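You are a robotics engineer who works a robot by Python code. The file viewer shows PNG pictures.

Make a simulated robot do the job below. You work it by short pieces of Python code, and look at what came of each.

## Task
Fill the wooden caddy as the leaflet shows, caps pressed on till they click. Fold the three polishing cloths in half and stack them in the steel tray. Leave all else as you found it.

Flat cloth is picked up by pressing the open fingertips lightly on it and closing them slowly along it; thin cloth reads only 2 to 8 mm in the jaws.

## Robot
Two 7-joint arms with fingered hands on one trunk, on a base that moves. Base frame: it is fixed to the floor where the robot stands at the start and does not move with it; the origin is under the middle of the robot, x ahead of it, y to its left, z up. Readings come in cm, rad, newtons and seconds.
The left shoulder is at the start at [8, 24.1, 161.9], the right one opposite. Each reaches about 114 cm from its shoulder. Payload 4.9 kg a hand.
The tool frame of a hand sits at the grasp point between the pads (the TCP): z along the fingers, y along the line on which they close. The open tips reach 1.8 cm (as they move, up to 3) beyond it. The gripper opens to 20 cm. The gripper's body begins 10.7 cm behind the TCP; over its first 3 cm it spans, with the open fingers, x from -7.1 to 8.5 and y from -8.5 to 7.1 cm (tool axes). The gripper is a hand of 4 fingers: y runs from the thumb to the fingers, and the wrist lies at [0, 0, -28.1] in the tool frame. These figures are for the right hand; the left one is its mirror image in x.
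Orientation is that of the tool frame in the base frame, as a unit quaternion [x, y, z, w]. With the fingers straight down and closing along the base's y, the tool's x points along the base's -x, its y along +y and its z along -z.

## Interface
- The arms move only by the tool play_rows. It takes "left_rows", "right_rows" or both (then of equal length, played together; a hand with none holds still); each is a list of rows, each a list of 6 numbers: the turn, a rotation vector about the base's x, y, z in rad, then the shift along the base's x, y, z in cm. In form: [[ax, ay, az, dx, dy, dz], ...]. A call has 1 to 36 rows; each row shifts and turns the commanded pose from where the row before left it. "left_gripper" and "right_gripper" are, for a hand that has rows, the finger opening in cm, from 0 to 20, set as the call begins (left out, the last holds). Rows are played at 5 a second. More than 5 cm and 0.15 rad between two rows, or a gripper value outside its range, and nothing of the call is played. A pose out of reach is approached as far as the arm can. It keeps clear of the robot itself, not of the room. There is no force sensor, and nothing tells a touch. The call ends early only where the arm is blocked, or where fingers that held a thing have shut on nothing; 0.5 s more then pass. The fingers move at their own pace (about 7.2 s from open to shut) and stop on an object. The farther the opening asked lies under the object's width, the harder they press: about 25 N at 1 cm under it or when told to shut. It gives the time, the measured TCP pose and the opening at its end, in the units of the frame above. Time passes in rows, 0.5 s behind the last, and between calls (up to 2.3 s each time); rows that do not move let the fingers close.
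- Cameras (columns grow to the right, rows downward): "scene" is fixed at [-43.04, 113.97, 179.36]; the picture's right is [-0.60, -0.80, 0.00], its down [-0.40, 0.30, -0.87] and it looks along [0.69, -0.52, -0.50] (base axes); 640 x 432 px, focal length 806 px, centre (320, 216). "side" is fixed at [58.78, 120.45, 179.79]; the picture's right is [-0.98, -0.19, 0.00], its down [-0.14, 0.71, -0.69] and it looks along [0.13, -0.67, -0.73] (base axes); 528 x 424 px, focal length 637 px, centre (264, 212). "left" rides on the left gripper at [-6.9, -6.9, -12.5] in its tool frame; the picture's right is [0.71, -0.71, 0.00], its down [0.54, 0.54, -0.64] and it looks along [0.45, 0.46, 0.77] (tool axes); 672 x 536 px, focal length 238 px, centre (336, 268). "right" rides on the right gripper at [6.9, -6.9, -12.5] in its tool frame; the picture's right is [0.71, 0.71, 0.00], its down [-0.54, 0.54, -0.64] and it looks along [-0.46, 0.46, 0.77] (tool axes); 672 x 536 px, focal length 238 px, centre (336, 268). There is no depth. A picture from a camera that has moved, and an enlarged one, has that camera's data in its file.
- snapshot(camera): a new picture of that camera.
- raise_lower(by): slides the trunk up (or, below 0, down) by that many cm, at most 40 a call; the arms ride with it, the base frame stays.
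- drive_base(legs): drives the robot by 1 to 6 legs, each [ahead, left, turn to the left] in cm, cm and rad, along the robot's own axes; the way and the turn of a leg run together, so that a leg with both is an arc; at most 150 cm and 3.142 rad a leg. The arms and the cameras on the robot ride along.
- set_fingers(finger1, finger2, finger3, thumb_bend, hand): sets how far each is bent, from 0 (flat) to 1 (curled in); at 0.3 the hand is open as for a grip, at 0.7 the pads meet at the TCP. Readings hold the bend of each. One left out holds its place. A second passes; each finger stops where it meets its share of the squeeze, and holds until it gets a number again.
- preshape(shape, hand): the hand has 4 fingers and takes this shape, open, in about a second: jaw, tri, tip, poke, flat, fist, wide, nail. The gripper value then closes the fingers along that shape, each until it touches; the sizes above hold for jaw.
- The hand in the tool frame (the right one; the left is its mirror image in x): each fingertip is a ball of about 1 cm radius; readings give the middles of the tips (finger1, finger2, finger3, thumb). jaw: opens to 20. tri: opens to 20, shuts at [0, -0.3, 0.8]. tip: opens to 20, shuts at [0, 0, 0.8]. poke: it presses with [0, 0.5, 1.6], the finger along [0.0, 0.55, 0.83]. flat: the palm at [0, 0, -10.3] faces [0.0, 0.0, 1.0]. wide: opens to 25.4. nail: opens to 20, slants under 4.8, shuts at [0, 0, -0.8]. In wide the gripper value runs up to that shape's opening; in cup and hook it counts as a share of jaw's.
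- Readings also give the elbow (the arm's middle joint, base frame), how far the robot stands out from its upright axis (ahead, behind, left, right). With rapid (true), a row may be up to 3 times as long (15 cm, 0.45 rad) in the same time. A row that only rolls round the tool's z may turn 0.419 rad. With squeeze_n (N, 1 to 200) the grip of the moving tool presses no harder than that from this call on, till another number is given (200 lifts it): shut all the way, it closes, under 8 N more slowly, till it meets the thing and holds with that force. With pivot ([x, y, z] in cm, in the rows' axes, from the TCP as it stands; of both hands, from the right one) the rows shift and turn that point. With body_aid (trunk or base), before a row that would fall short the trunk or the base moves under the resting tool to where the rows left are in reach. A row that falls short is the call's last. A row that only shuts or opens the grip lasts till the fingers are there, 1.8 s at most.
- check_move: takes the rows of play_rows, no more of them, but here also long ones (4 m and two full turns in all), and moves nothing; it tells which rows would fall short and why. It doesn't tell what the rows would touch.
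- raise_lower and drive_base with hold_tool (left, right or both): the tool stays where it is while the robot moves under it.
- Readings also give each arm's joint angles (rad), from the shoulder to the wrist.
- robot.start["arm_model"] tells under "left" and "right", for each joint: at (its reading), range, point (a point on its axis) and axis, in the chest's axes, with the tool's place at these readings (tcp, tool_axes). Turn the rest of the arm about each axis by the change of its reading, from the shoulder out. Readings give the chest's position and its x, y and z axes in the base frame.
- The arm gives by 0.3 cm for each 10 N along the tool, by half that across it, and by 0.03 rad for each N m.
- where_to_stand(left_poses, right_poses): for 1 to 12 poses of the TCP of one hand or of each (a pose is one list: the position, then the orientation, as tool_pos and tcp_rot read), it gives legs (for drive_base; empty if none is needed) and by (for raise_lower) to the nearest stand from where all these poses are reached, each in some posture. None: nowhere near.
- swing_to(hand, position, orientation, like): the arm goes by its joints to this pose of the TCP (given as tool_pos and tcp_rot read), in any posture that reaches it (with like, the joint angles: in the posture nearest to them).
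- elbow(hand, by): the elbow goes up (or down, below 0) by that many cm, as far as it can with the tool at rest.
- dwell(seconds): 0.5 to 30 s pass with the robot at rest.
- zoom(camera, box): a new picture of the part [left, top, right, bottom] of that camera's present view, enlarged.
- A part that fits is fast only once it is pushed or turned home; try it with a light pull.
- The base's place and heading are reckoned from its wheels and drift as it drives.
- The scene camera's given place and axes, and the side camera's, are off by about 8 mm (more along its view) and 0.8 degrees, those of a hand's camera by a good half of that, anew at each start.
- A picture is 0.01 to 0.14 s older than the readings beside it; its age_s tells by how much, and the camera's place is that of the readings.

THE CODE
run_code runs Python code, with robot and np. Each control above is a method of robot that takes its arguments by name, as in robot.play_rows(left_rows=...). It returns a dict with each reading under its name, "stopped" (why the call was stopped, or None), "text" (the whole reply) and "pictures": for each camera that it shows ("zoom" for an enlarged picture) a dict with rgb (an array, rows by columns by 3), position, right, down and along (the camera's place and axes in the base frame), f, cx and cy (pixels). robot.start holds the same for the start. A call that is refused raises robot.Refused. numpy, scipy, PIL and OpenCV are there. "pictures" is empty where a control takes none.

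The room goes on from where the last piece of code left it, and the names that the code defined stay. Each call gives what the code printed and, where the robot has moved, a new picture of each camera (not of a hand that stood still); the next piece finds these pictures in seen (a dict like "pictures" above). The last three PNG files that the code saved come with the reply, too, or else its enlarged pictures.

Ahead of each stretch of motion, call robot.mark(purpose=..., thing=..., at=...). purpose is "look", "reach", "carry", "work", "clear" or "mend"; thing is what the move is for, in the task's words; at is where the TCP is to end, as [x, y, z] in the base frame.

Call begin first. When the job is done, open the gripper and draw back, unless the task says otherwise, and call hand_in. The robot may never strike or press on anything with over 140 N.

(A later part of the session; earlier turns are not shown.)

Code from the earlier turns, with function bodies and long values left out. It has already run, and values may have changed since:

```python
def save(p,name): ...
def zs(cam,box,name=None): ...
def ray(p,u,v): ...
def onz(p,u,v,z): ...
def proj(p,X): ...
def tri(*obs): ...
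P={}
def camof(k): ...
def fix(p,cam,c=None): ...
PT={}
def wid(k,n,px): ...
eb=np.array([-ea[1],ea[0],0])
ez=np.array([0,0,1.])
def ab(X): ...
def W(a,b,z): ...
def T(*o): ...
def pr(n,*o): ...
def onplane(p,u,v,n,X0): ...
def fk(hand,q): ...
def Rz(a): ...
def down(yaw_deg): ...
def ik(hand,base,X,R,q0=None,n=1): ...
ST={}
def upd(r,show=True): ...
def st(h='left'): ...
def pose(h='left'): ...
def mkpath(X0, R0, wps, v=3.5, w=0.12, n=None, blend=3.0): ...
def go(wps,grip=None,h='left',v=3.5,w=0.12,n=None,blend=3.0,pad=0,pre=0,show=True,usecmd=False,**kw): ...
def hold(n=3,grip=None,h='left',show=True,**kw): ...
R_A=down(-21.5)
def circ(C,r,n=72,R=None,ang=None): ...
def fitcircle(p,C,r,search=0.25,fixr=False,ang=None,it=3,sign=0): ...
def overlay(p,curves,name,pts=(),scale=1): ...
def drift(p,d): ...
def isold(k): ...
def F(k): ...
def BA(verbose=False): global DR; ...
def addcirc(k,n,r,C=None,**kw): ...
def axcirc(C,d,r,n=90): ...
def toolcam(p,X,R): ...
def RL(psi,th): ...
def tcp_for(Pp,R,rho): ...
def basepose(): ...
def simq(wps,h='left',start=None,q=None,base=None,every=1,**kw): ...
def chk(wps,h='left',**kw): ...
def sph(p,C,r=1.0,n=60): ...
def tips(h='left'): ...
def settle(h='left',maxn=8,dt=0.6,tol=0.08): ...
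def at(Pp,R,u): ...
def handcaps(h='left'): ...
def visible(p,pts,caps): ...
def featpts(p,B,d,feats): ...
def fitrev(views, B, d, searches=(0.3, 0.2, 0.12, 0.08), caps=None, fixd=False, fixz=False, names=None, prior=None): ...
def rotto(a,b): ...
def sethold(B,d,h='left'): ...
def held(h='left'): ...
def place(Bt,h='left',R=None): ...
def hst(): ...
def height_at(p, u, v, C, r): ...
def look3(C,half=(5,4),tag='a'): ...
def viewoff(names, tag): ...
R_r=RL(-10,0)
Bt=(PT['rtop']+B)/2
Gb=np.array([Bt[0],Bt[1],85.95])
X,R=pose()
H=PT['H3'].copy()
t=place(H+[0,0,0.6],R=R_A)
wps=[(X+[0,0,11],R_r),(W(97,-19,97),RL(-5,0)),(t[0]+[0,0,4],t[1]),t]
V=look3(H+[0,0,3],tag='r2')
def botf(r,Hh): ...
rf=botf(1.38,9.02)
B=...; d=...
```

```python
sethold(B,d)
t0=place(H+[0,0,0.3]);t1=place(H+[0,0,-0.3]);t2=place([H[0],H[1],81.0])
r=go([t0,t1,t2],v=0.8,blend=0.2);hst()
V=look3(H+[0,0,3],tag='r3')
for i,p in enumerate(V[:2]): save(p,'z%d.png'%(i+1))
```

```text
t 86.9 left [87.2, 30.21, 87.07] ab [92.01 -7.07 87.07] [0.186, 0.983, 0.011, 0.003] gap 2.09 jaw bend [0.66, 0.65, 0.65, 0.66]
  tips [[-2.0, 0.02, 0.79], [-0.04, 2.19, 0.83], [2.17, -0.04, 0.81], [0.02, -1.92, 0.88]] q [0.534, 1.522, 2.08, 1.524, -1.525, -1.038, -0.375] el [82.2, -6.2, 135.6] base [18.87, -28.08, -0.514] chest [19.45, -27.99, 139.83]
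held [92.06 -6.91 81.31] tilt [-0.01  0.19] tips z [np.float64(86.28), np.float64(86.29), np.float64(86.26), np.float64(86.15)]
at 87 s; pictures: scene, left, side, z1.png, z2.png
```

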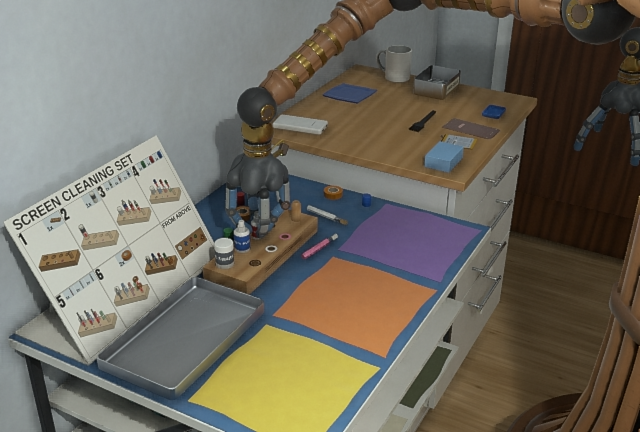

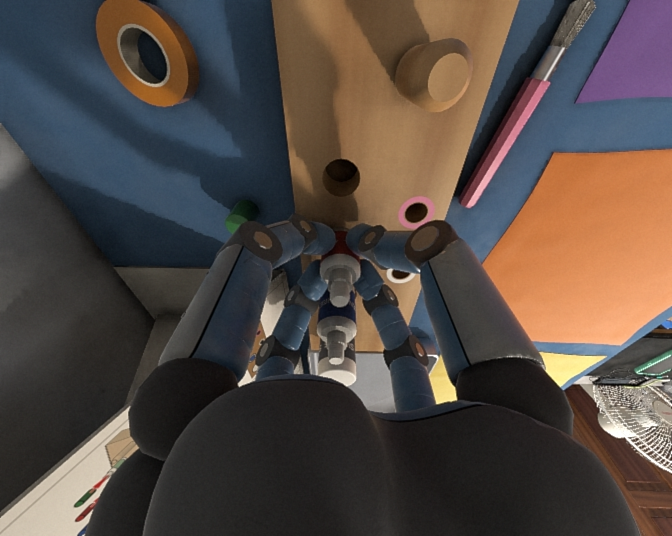

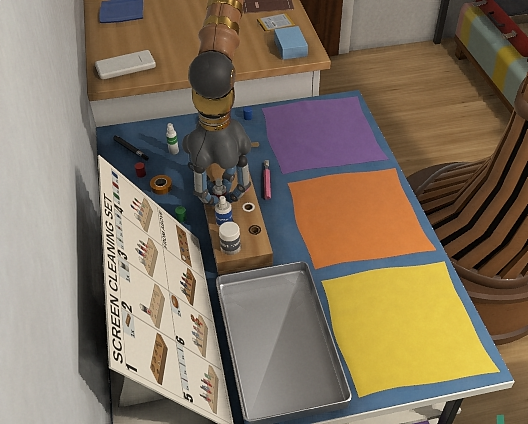

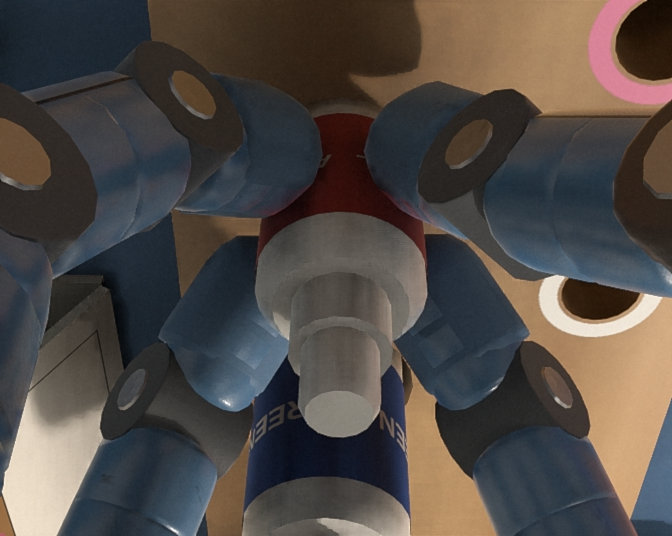

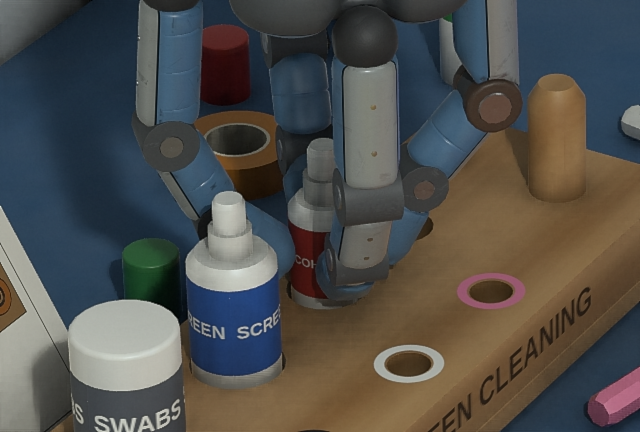

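```python
X,R=pose()
robot.mark(purpose='clear',thing='red bottle',at=list(X+[0,0,7]))
r=hold(1,grip=4.3,show=False)
Bt=PT['gtop'].copy()
wps=[(X+[0,0,8],R),([Bt[0],Bt[1],94.5],R_A),([Bt[0],Bt[1],91.5],R_A)]
robot.mark(purpose='reach',thing='green bottle',at=[Bt[0],Bt[1],85.3])
r=go(wps,blend=2.5)
V=look3(Bt-[0,0,4],tag='g1');gf=botf(1.13,8.25)
B,d=fitrev([(p,gf) for p in V],[Bt[0],Bt[1],80.15],ez,caps=handcaps(),fixd=True,searches=(0.2,0.12,0.08),names=['z1.png','z2.png',None]);print(ab(Bt))
```

```text
t 91.1 left [102.94, 12.61, 91.48] ab [ 99.43 -29.48  91.48] [0.188, 0.982, 0.003, -0.001] gap 4.22 jaw bend [0.61, 0.61, 0.61, 0.62]
  tips [[-3.19, 0.03, 0.76], [-0.01, 3.19, 0.94], [3.04, 0.04, 0.83], [-0.01, -3.19, 0.98]] q [0.253, 1.562, 2.037, 1.377, -1.658, -1.108, 0.093] el [81.9, -18.6, 137.8] base [18.87, -28.07, -0.514] chest [19.56, -28.01, 140.04]
B [102.97  12.61  80.14] ab [ 99.45 -29.5   80.14] axis(ab) deg [0. 0.] [(116, 0.019), (103, 0.026), (116, 0.025)]
[ 99.44 -29.47  88.43]
at 91 s; pictures: scene, left, side, z1.png, z2.png
```

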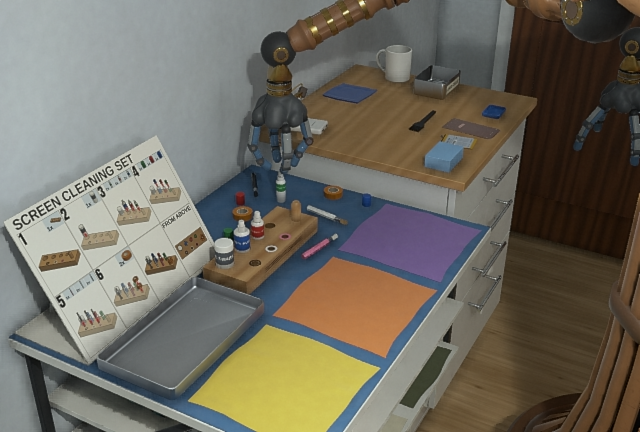

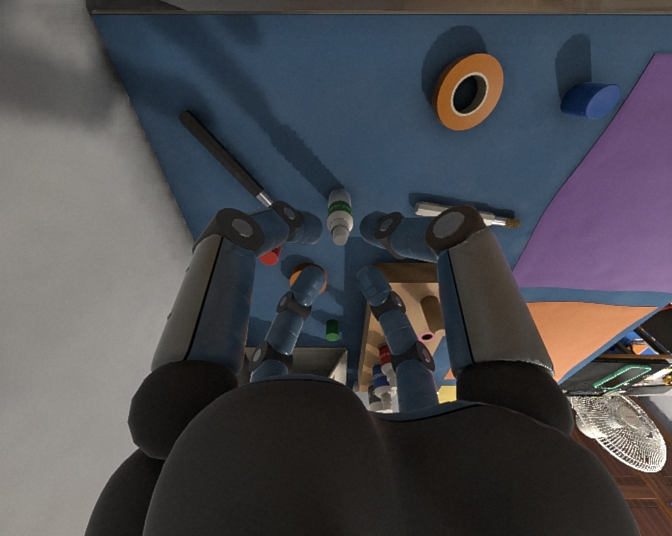

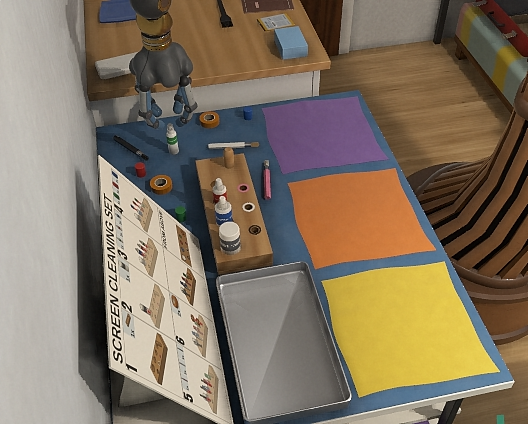

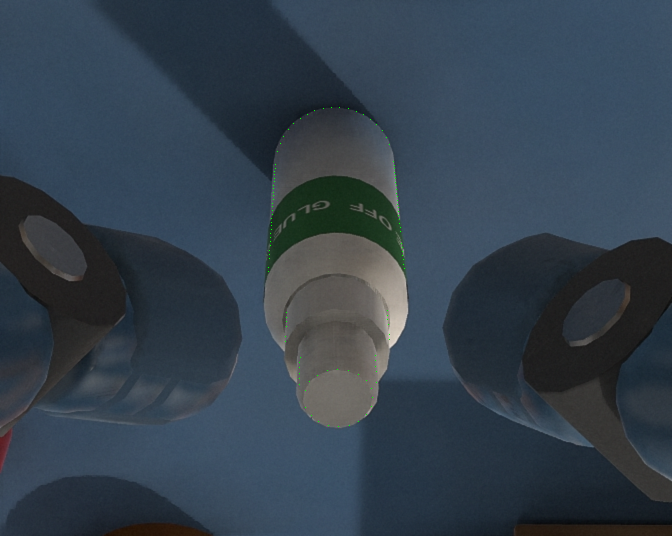

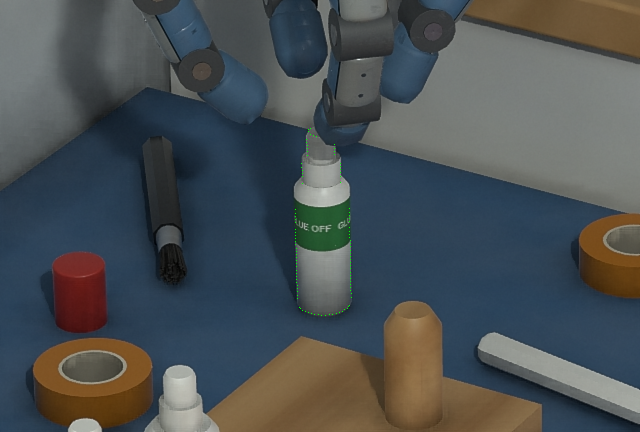

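```python
P['l_g1b']=zs('left',[165,90,315,240]);P['l_g1c']=zs('left',[400,165,535,265])
R_g=RL(-14,0);Gb=np.array([B[0],B[1],85.3])
r=go([(Gb,R_g)],grip=3.8,v=2.0)
r=hold(1,grip=0,squeeze_n=15)
X,R=pose();sethold(np.array([X[0],X[1],80.15]),ez)
H=PT['H4'].copy();t=place(H+[0,0,0.6],R=R_g)
robot.mark(purpose='carry',thing='green bottle',at=list(place([H[0],H[1],81.3],R=R_g)[0]))
wps=[(X+[0,0,8],R_g),(W(97,-16,94.5),R_g),(t[0]+[0,0,4],t[1]),t]
r=go(wps,v=3.0,blend=2.5);hst()
V=look3(H+[0,0,3.7],tag='g2');P['l_g2']=zs('left',[280,195,400,320]);V[0]=F('l_g2')
B,d=fitrev([(p,gf) for p in V],*held(),caps=handcaps(),searches=(0.25,0.15,0.1,0.08),names=['z1.png','z2.png','z3.png']);print(ab(H))
```

```text
t 92.6 left [103.01, 12.69, 85.29] ab [ 99.53 -29.44  85.29] [0.305, 0.952, -0.003, -0.001] gap 3.72 jaw bend [0.63, 0.63, 0.63, 0.63]
  tips [[-2.75, -0.02, 0.86], [0.01, 2.84, 0.78], [2.84, 0.0, 0.81], [-0.02, -2.9, 0.77]] q [0.3, 1.485, 2.089, 1.283, -1.634, -1.056, -0.126] el [81.8, -16.6, 134.0] base [18.87, -28.08, -0.514] chest [19.58, -27.99, 139.91]
t 94.2 left [103.01, 12.66, 85.32] ab [ 99.51 -29.47  85.32] [0.304, 0.953, -0.004, 0.0] gap 1.75 jaw bend [0.67, 0.66, 0.67, 0.67]
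  tips [[-1.8, 0.04, 0.75], [0.0, 1.9, 0.78], [1.8, -0.05, 0.83], [0.0, -1.73, 0.82]] q [0.298, 1.485, 2.089, 1.285, -1.632, -1.056, -0.126] el [81.8, -16.6, 134.1] base [18.87, -28.08, -0.514] chest [19.57, -28.01, 139.91]
t 97.2 left [89.23, 25.61, 89.99] ab [ 92.04 -12.09  89.99] [0.304, 0.953, -0.003, -0.002] gap 1.75 jaw bend [0.67, 0.66, 0.67, 0.67]
  tips [[-1.8, 0.04, 0.75], [0.0, 1.9, 0.78], [1.89, 0.02, 0.76], [0.0, -1.73, 0.82]] q [0.45, 1.583, 2.079, 1.58, -1.58, -1.07, -0.559] el [82.6, -9.9, 138.4] base [18.88, -28.08, -0.514] chest [19.53, -27.94, 139.82]
held [ 92.03 -12.07  84.82] tilt [ 0.1  -0.24] tips z [np.float64(89.24), np.float64(89.2), np.float64(89.23), np.float64(89.18)]
B [89.16 25.62 84.92] ab [ 91.98 -12.06  84.92] axis(ab) deg [1.03 0.44] [(65, 0.018), (53, 0.026), (69, 0.023)]
[ 92.04 -12.06  84.21]
at 97 s; pictures: scene, left, side, z1.png, z2.png, z3.png
```

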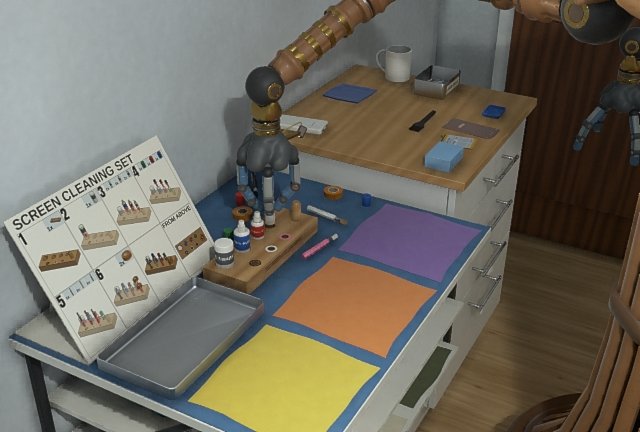

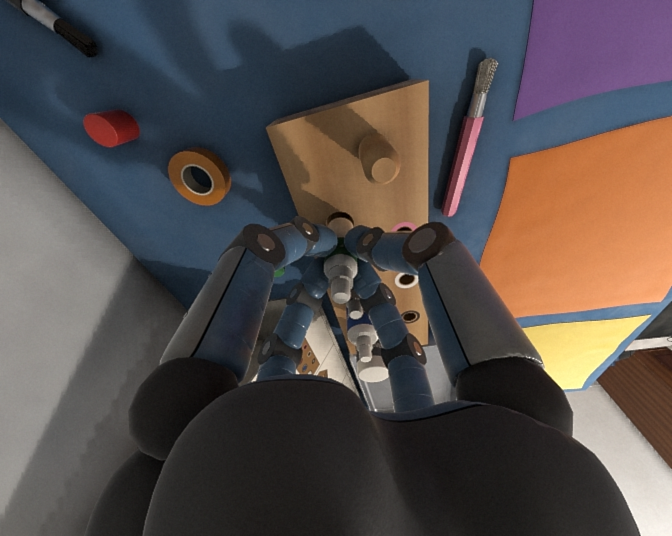

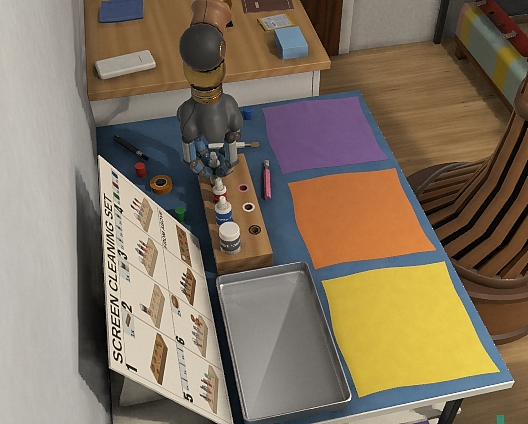

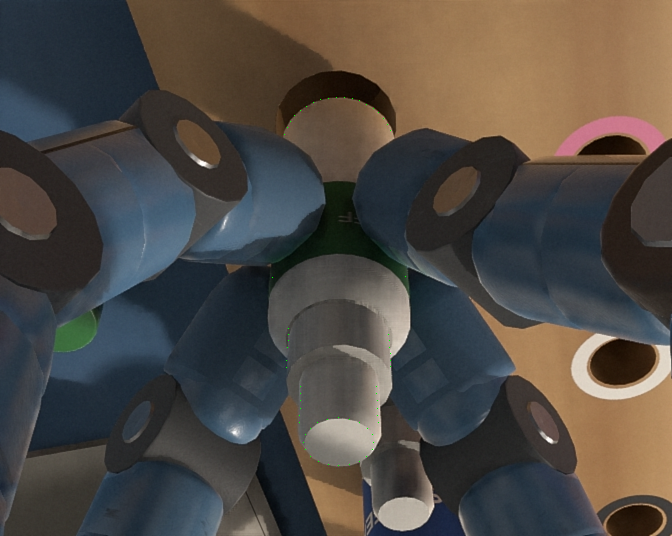

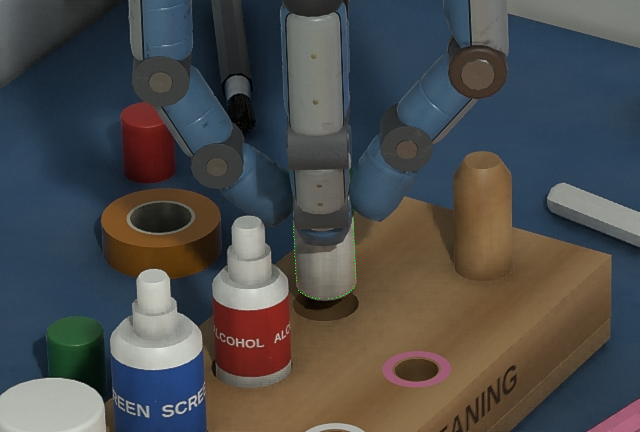

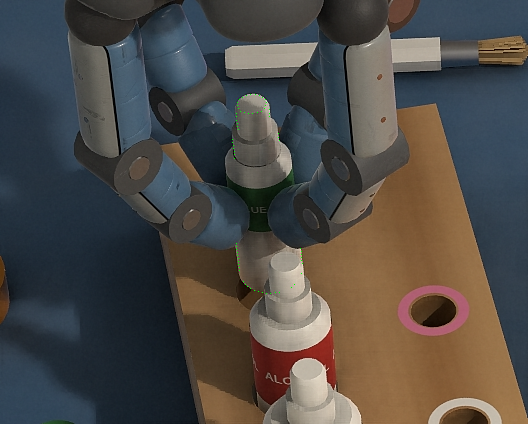

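```python
P['l_g2b']=zs('left',[70,90,250,230]);P['l_g2c']=zs('left',[330,40,520,225])
addcirc('l_g2b','tapeA',1.225,search=0.15);addcirc('l_g2b','rcap',1.07,search=0.25);addcirc('l_g2c','peg',0.7,search=0.15)
sethold(B,d)
t0=place(H+[0,0,0.3]);t1=place(H+[0,0,-0.3]);t2=place([H[0],H[1],81.33])
r=go([t0,t1,t2],v=0.8,blend=0.2);hst()
V=look3(H+[0,0,3],tag='g3')
for i,p in enumerate(V[:2]): save(p,'z%d.png'%(i+1))
```

```text
l_g2b tapeA [102.29  24.64  81.73] d [-0.02 -0.    0.  ] r 1.232 e 0.003 frac 1.00
l_g2b rcap [108.07  21.44  82.88] d [-0.02  0.04  0.  ] r 1.089 e 0.004 frac 0.93
l_g2c peg [87.8  19.19 88.94] d [ 0.01 -0.05  0.  ] r 0.699 e 0.003 frac 0.96
t 98.9 left [89.19, 25.62, 86.41] ab [ 92.01 -12.07  86.41] [0.305, 0.952, 0.006, 0.005] gap 1.71 jaw bend [0.67, 0.66, 0.67, 0.67]
  tips [[-1.8, 0.04, 0.75], [0.0, 1.9, 0.78], [1.89, 0.02, 0.76], [0.0, -1.73, 0.82]] q [0.459, 1.534, 2.112, 1.555, -1.518, -1.021, -0.579] el [82.4, -9.6, 136.1] base [18.87, -28.08, -0.514] chest [19.53, -27.93, 139.89]
held [ 92.06 -12.02  81.34] tilt [-0.25  0.19] tips z [np.float64(85.67), np.float64(85.66), np.float64(85.64), np.float64(85.57)]
at 99 s; pictures: scene, left, side, z1.png, z2.png
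```

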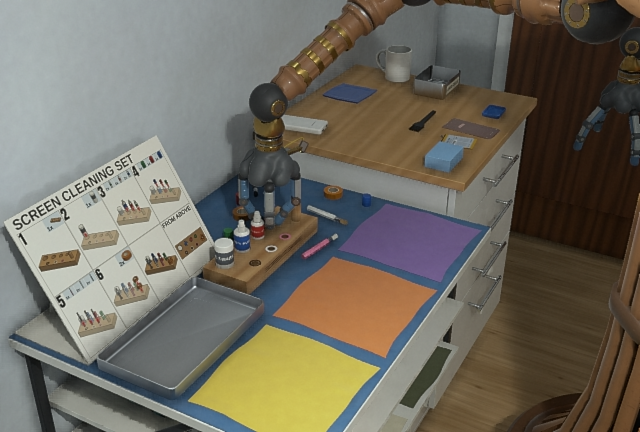

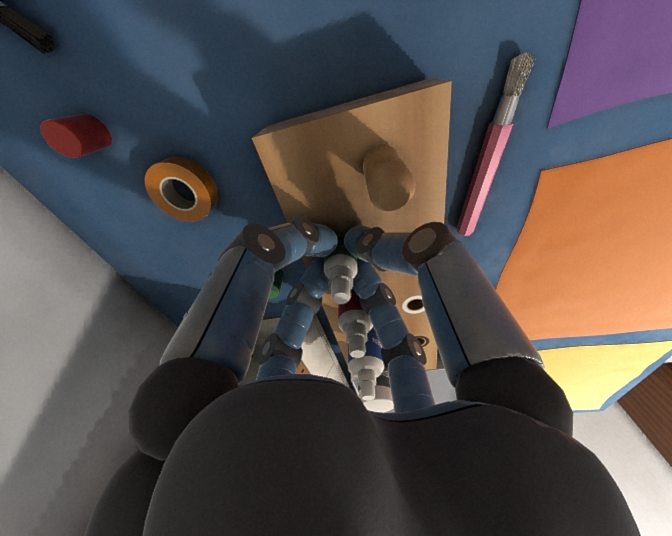

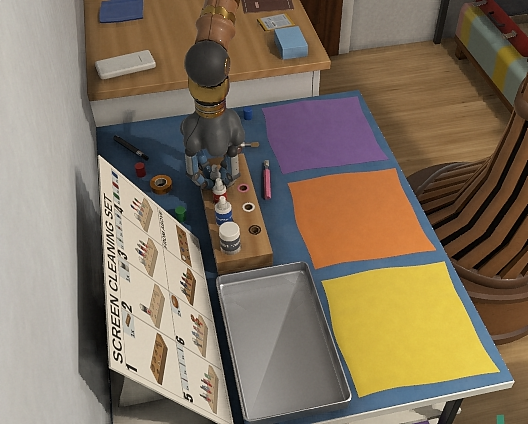

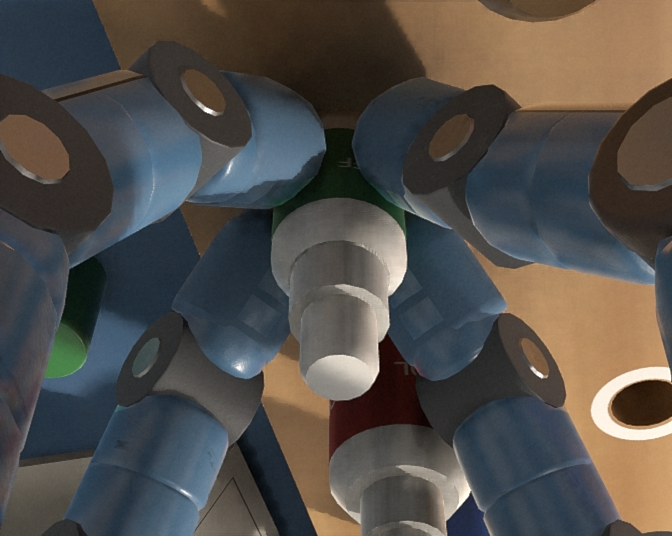

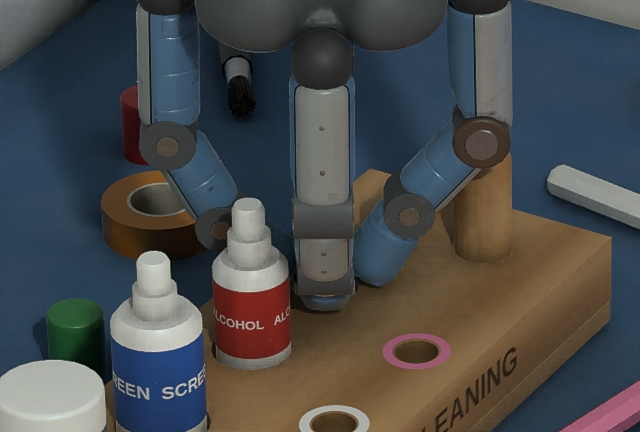

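```python
BA(['gcap','rcap','peg','bcap'])
for k,u,v in [('l3',137,419),('l3',397,422),('l4',305,463),('l4',640,447),('l6',240,437),('l6',604,418),('l_b1o',0,425),('l_b1o',218,424)]:
    print(k,ab(onz(F(k),u,v,80.25)))
print('top corner',ab(T(('sc_leaf',250,41),('si0',99,156))[0]))
print('caddy back',ab(PT['cA']),ab(PT['cD']))
save(P['l_b1o'],'z1.png');save(P['l4'],'z2.png')
```

```text
peg [87.79 19.23 88.92] ab [ 88.18 -17.37  88.92] [0.05 0.08 0.13]
gcap [95.28 33.15 82.9 ] ab [100.59  -7.6   82.9 ] [0.05 0.09 0.12]
rcap [108.08  21.45  82.91] ab [107.67 -23.43  82.91] [0.06 0.09 0.13]
bcap [88.22 -2.98 82.83] ab [ 79.72 -37.91  82.83] [0.06 0.09 0.13]
planes [80.38 84.22] [0.12 0.12] cost 62.7 drift [-0.07 -0.39] -0.588282042798995
left [-0.2  -0.21 -1.05] [ 0.29 -0.43  0.15] sd [0.07 0.14 0.07] [0.07 0.09 0.06]
view offsets  0.04124930237947757
res OFR r_cl [-0.16  0.01]
res cA sc_cad [-0.13 -0.07]
res ONR si_cl1 [-0.09 -0.1 ]
res tapeA si_j [0.01 0.19]
res known si_hand [0.02 0.12]
res known si_hand [-0.11  0.1 ]
res known sc_hand [ 0.18 -0.  ]
res known sc_hand [-0.13  0.1 ]
l3 [115.21  -0.52  80.25]
l3 [97.93 -0.19 80.25]
l4 [115.05  -0.63  80.25]
l4 [98.96 -0.41 80.25]
l6 [117.02  -0.62  80.25]
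l6 [98.04 -0.26 80.25]
l_b1o [109.43  -0.67  80.25]
l_b1o [98.2  -0.66 80.25]
top corner [113.12  -0.79 106.63]
caddy back [95.6   9.34 84.22] [ 95.22 -20.7   84.21]
at 99 s; pictures: z1.png, z2.png
```

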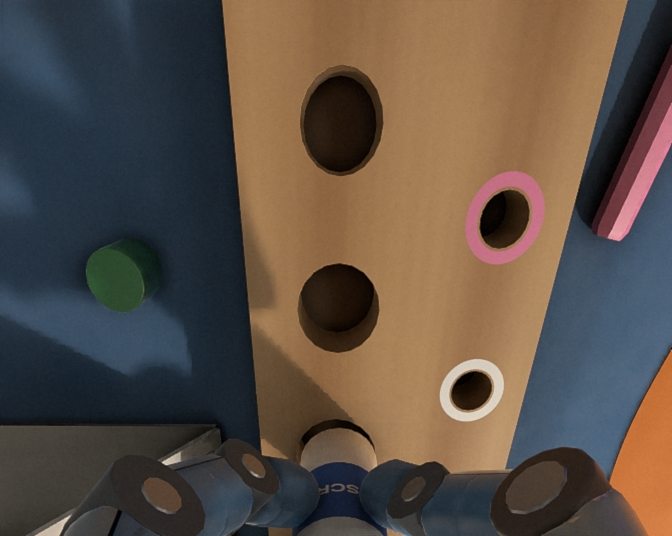

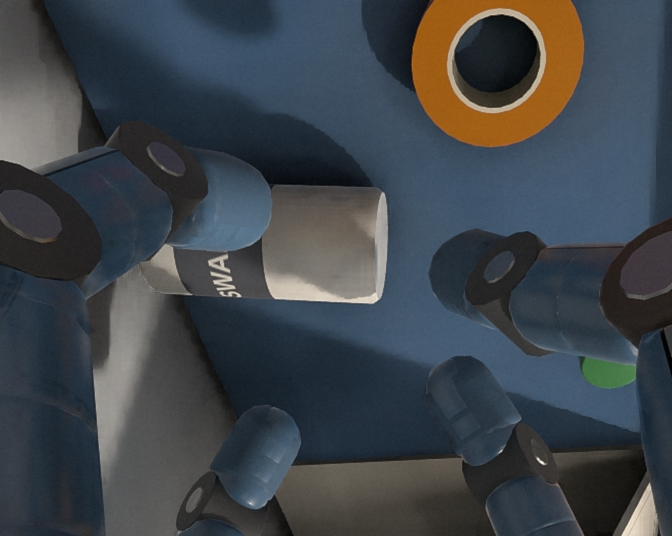

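```python
X,R=pose()
robot.mark(purpose='clear',thing='green bottle',at=list(X+[0,0,7]))
r=hold(1,grip=3.4,show=False)
C=PT['gcap'].copy();Gc=np.array([C[0],C[1],82.75])
wps=[(X+[0,0,8],R),(Gc+[0,0,11.5]-0.9*eb,R_A),(Gc+[0,0,3.6]-0.7*eb,R_A)]
robot.mark(purpose='reach',thing='green cap',at=list(Gc))
r=go(wps,grip=3.6,v=3.0,blend=2.0)
V=look3(C,tag='gc1')
overlay(V[0],[circ(C,1.08),circ([C[0],C[1],80.2],1.1)],'z1.png');save(V[1],'z2.png')
P['si_x']=zs('side',[110,120,250,240],'z3.png')
```

```text
t 102.8 left [95.57, 32.44, 86.29] ab [100.58  -8.36  86.29] [0.187, 0.982, 0.001, -0.001] gap 3.5 jaw bend [0.63, 0.63, 0.63, 0.63]
  tips [[-2.83, 0.03, 0.81], [0.03, 2.75, 0.79], [2.72, -0.07, 0.79], [0.0, -2.81, 0.91]] q [0.627, 1.459, 2.035, 1.178, -1.642, -1.096, -0.106] el [81.2, -2.0, 133.2] base [18.87, -28.08, -0.514] chest [19.54, -27.88, 139.99]
at 103 s; pictures: scene, left, side, z1.png, z2.png, z3.png
```

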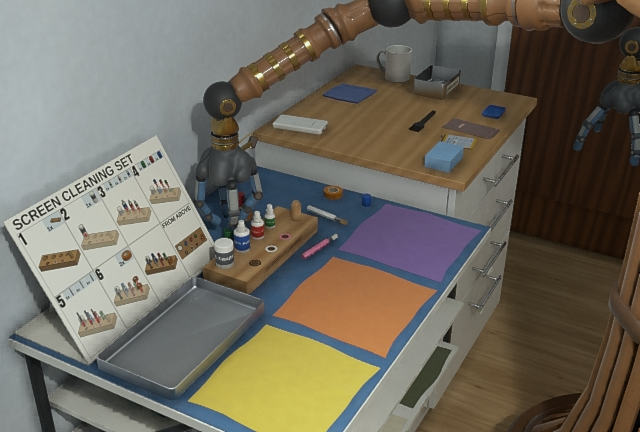

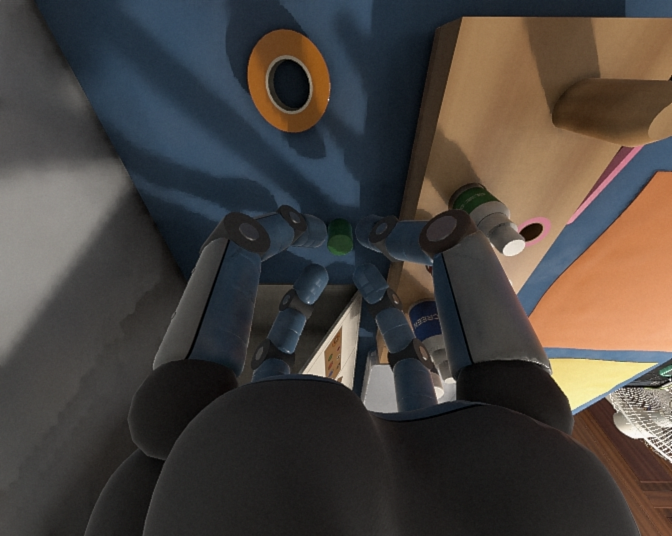

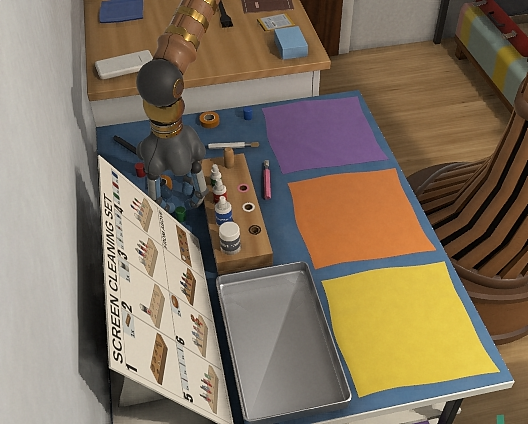

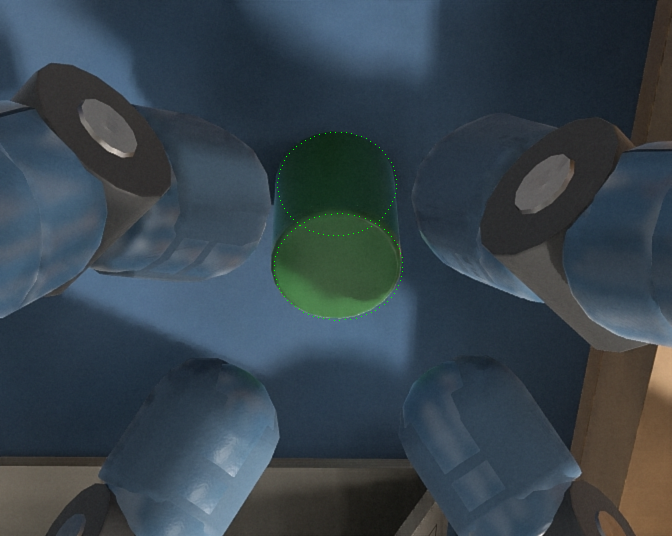

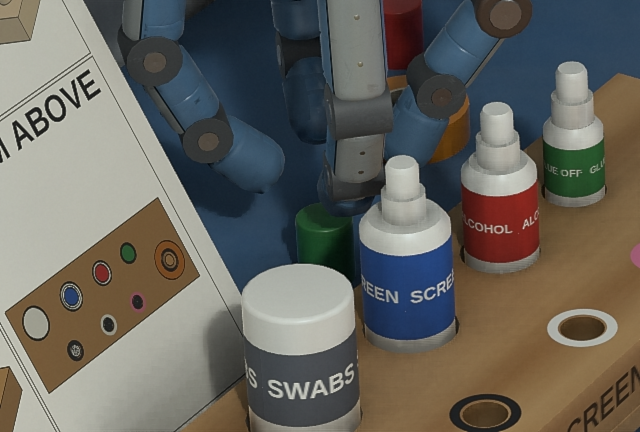

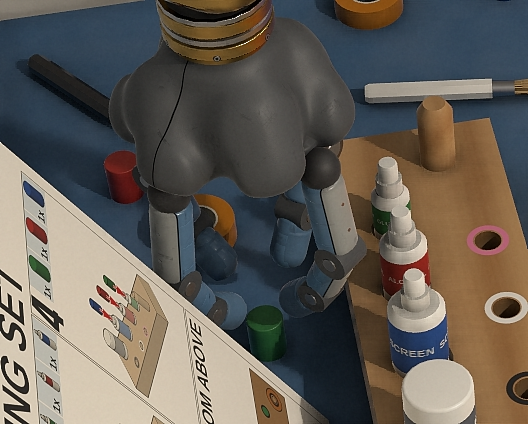

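```python
P['sc_n']=zs('scene',[212,200,286,256]);P['si_n']=zs('side',[180,165,268,236]);P['l_n']=zs('left',[430,170,545,270])
def nozf(Hh): return [('sil',Hh-2.4,Hh-1.5,0.8),('sil',Hh-1.1,Hh-0.25,0.57),('circ',Hh,0.5,'all')]
BOT={}
for n,h_,rr,Hh in [('blue','H2',1.62,9.75),('red','H3',1.38,9.02),('green','H4',1.13,8.25)]:
    fe=nozf(Hh)+[('sil',3.2,Hh-3.5,rr)];Hc=PT[h_]
    vs=[(F('sc_n'),fe),(F('si_n'),fe)]+([(F('l_n'),fe)] if n=='green' else [])
    B,d=fitrev(vs,[Hc[0],Hc[1],81.3],ez,caps=handcaps(),searches=(0.3,0.2,0.12,0.08),prior=lambda B,d:(B-[Hc[0],Hc[1],81.3])*[0.3,0.3,0.1])
    BOT[n]=(B,d,Hh);print(n,'top',ab(B+d*Hh))
for k,nm in [('sc_n','z1.png'),('si_n','z2.png')]:
    overlay(F(k),[featpts(F(k),B,d,nozf(Hh))[0] for B,d,Hh in BOT.values()],nm)
r=go([(Gc+[0,0,1.9]-0.15*eb,R_A),(Gc,R_A)],v=1.3,blend=0.7)
r=hold(1,grip=0,squeeze_n=25)
P['l_gc2']=zs('left',[280,195,400,300],'z3.png')
```

```text
B [85.13 35.96 81.37] ab [92.41 -0.97 81.37] axis(ab) deg [-0.6  -0.12] [(70, 0.015), (69, 0.014)]
blue top [92.31 -0.99 91.12]
B [87.11 30.45 81.39] ab [92.03 -6.81 81.39] axis(ab) deg [ 0.18 -0.57] [(68, 0.016), (71, 0.015)]
red top [92.05 -6.9  90.41]
B [89.24 25.55 81.37] ab [ 92.03 -12.16  81.37] axis(ab) deg [-0.36  0.84] [(60, 0.02), (54, 0.03), (35, 0.007)]
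green top [ 91.98 -12.04  89.62]
t 104.0 left [95.29, 33.18, 82.76] ab [100.62  -7.57  82.76] [0.187, 0.982, 0.002, -0.001] gap 3.5 jaw bend [0.63, 0.63, 0.63, 0.63]
  tips [[-2.83, 0.03, 0.81], [0.03, 2.75, 0.79], [2.72, -0.07, 0.79], [0.0, -2.81, 0.91]] q [0.66, 1.396, 2.033, 1.105, -1.616, -1.077, -0.087] el [80.4, -0.7, 130.4] base [18.87, -28.08, -0.514] chest [19.55, -27.87, 139.99]
t 105.5 left [95.28, 33.18, 82.79] ab [100.61  -7.56  82.79] [0.187, 0.982, 0.002, -0.001] gap 1.37 jaw bend [0.67, 0.67, 0.68, 0.68]
  tips [[-1.69, -0.06, 0.7], [0.0, 1.91, 0.8], [1.57, 0.1, 0.84], [-0.03, -1.36, 0.82]] q [0.658, 1.396, 2.033, 1.107, -1.614, -1.077, -0.089] el [80.4, -0.7, 130.4] base [18.87, -28.08, -0.514] chest [19.54, -27.88, 139.99]
at 106 s; pictures: scene, left, side, z1.png, z2.png, z3.png
```

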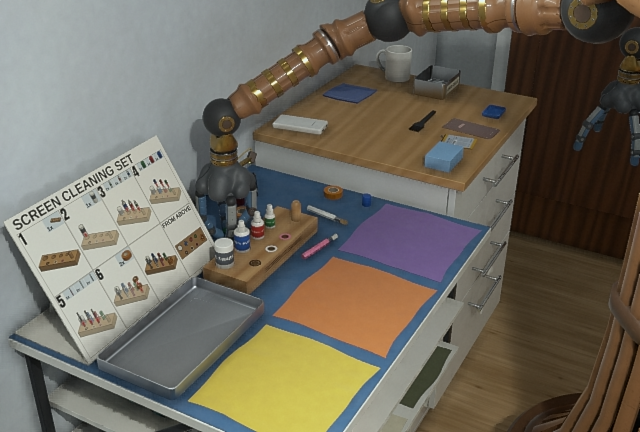

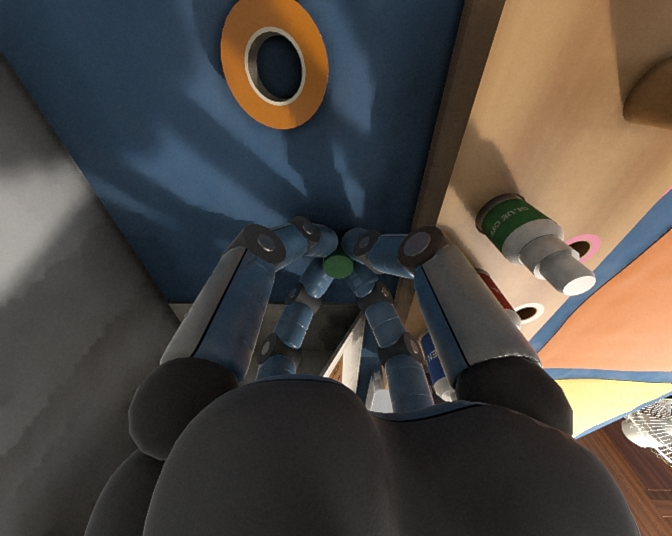

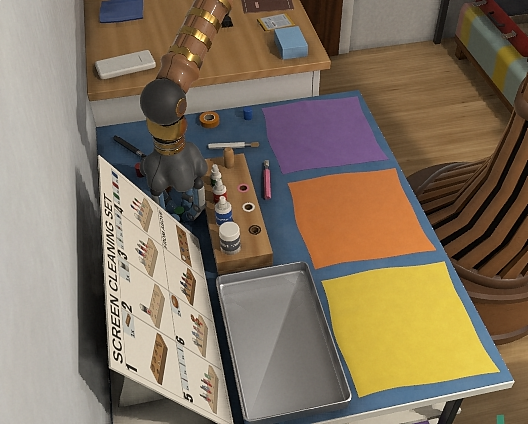

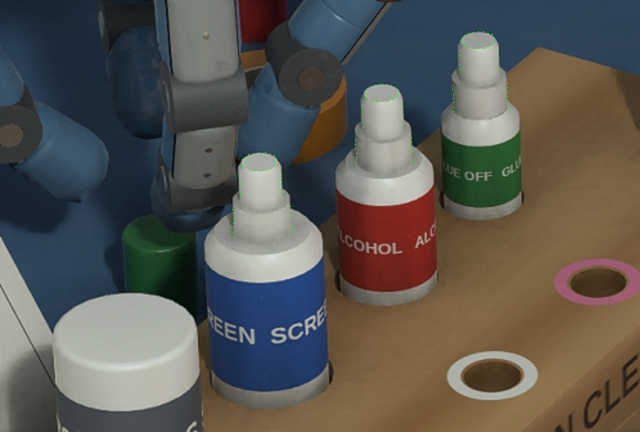

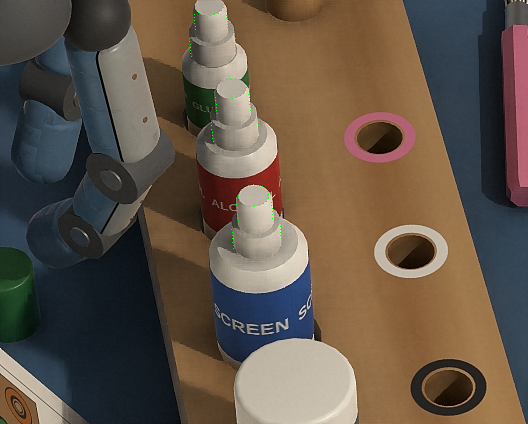

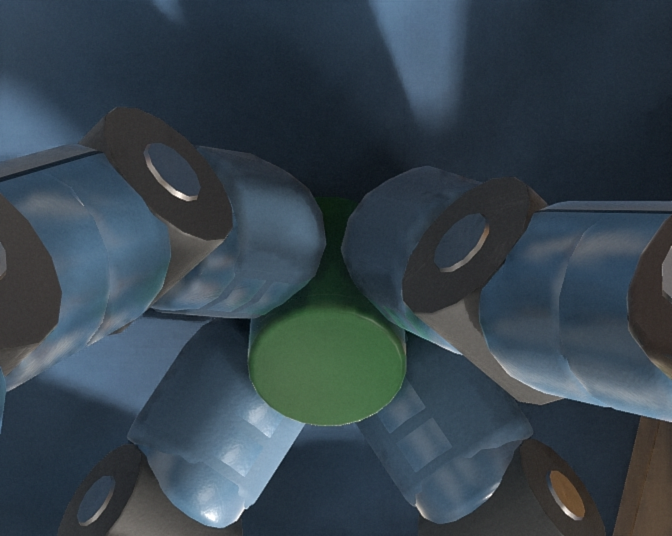

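```python
def tipcentre(h='left'):
    t=np.array(ST[h+'_fingertips']);return np.array([(t[0,0]+t[2,0])/2,(t[1,1]+t[3,1])/2,t[:,2].mean()])
X,R=pose();c=X+R@tipcentre();sethold(np.array([c[0],c[1],80.17]),ez)
Bb,db,Hh=BOT['green'];N=Bb+db*Hh
t=place(N+[0,0,0.6],R=R_A)
robot.mark(purpose='carry',thing='green cap',at=list(t[0]))
wps=[(X+[0,0,2]-0.2*eb,R_A),(X+[0,0,6]-1.2*eb,R_A),(X+[0,0,12.5]-2*eb,R_A),(t[0]+[0,0,2.3],t[1]),t]
r=go(wps,v=2.8,blend=2.0);hst()
capf=[('sil',0.1,2.55,1.11),('circ',0.02,1.1,'front'),('circ',2.68,1.08,'all')]
def lookcap(C,tag):
    V=look3(C,tag=tag);P['l_'+tag]=zs('left',[283,205,395,295]);V[0]=F('l_'+tag);return V
V=lookcap(N+[0,0,1],'gc3')
B,d=fitrev([(p,capf) for p in V],*held(),caps=handcaps(),searches=(0.25,0.15,0.1,0.08),names=['z1.png','z2.png','z3.png']);print(ab(N))
```

```text
t 108.2 left [88.98, 25.38, 92.81] ab [ 91.72 -12.21  92.81] [0.186, 0.982, -0.001, -0.002] gap 1.41 jaw bend [0.67, 0.67, 0.68, 0.68]
  tips [[-1.72, 0.16, 0.72], [-0.01, 1.88, 0.78], [1.57, 0.1, 0.84], [-0.03, -1.36, 0.82]] q [0.426, 1.62, 2.046, 1.627, -1.597, -1.098, -0.326] el [82.6, -10.9, 140.0] base [18.87, -28.07, -0.514] chest [19.54, -27.93, 139.69]
held [ 91.94 -12.06  90.19] tilt [0.29 0.22] tips z [np.float64(92.08), np.float64(92.02), np.float64(91.98), np.float64(91.99)]
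B [89.03 25.48 90.35] ab [ 91.81 -12.13  90.35] axis(ab) deg [2.17 1.57] [(29, 0.021), (25, 0.011), (25, 0.017)]
[ 91.98 -12.04  89.62]
at 108 s; pictures: scene, left, side, z1.png, z2.png, z3.png
```

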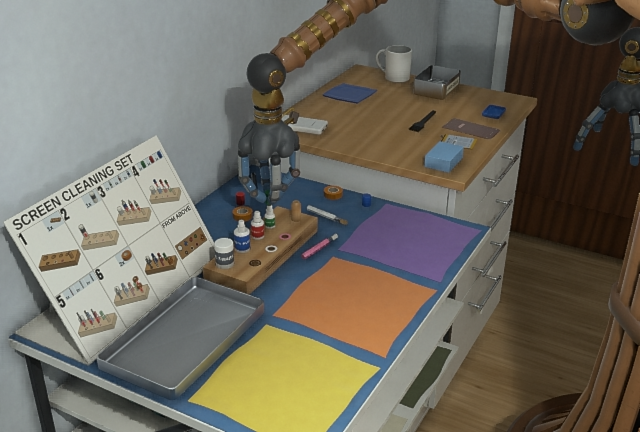

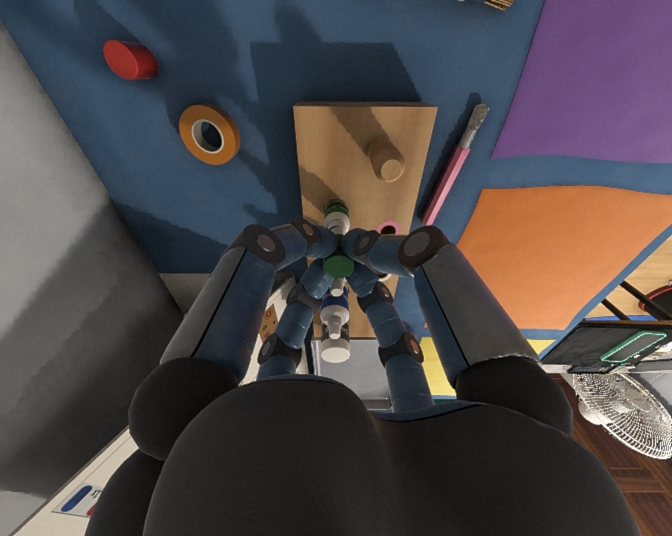

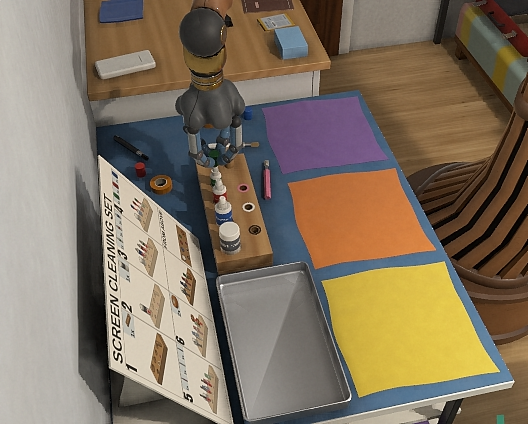

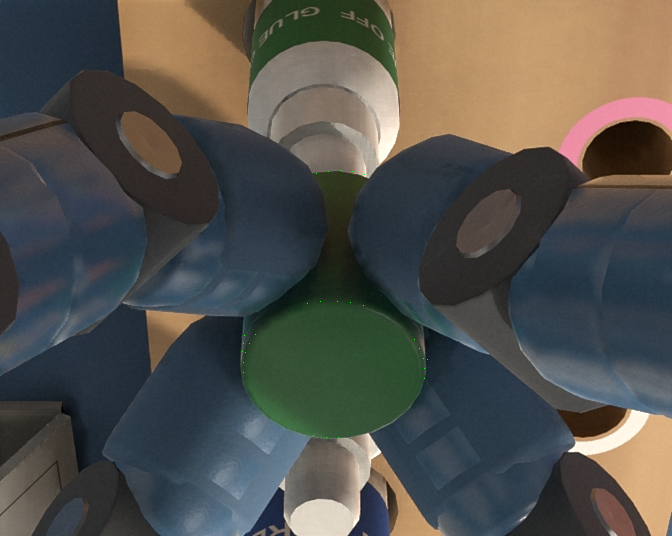

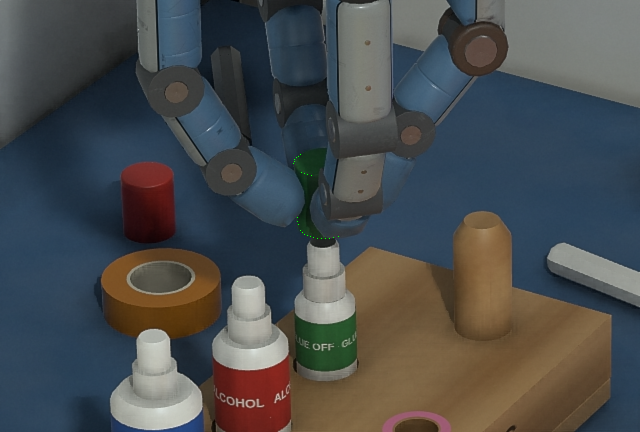

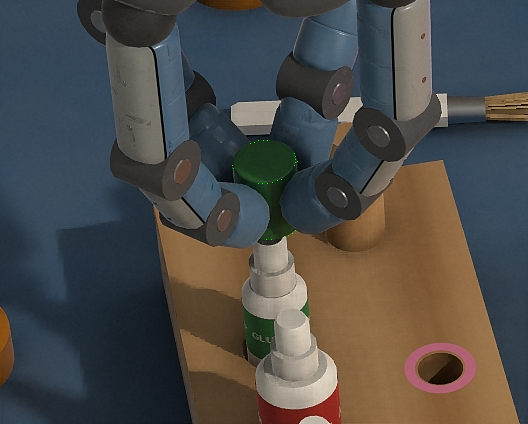

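```python
print('neck base',height_at(F('sc_n'),481,117,N,0.8),'neck top',height_at(F('sc_n'),480,88,N,0.8),N[2])
sethold(B,d)
Nn=Bb+db*(Hh-1.8)
t0=place(N+[0,0,0.3]);t1=place(N+[0,0,-0.4]);t2=place([Nn[0],Nn[1],N[2]-2.3])
robot.mark(purpose='carry',thing='green cap',at=list(t2[0]))
r=go([t0,t1,t2],v=0.7,blend=0.2);hst();print('cmd',t2[0],'meas',pose()[0])
V=lookcap(N+[0,0,-1],'gc4')
B,d=fitrev([(p,capf) for p in V],*held(),caps=handcaps(),searches=(0.25,0.15,0.1,0.08),names=['z1.png','z2.png','z3.png']);print(ab(N))
```

```text
neck base 87.48328944152703 neck top 88.46495461253478 89.61668899141907
t 110.0 left [89.12, 25.44, 90.68] ab [ 91.87 -12.21  90.68] [0.186, 0.982, 0.021, 0.009] gap 1.48 jaw bend [0.67, 0.67, 0.68, 0.67]
  tips [[-1.72, 0.16, 0.72], [-0.09, 1.84, 0.82], [1.49, 0.1, 0.77], [-0.01, -1.37, 0.64]] q [0.415, 1.58, 2.07, 1.627, -1.518, -1.033, -0.353] el [82.6, -11.5, 138.6] base [18.87, -28.08, -0.514] chest [19.33, -28.11, 140.26]
held [ 92.07 -12.07  88.22] tilt [-0.29  0.2 ] tips z [np.float64(89.98), np.float64(89.94), np.float64(89.9), np.float64(89.98)]
cmd [89.06 25.42 89.77] meas [89.12 25.44 90.68]
B [89.26 25.62 88.35] ab [ 92.07 -12.1   88.35] axis(ab) deg [2.03 0.12] [(29, 0.02), (22, 0.008), (29, 0.008)]
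[ 91.98 -12.04  89.62]
at 110 s; pictures: scene, left, side, z1.png, z2.png, z3.png
```

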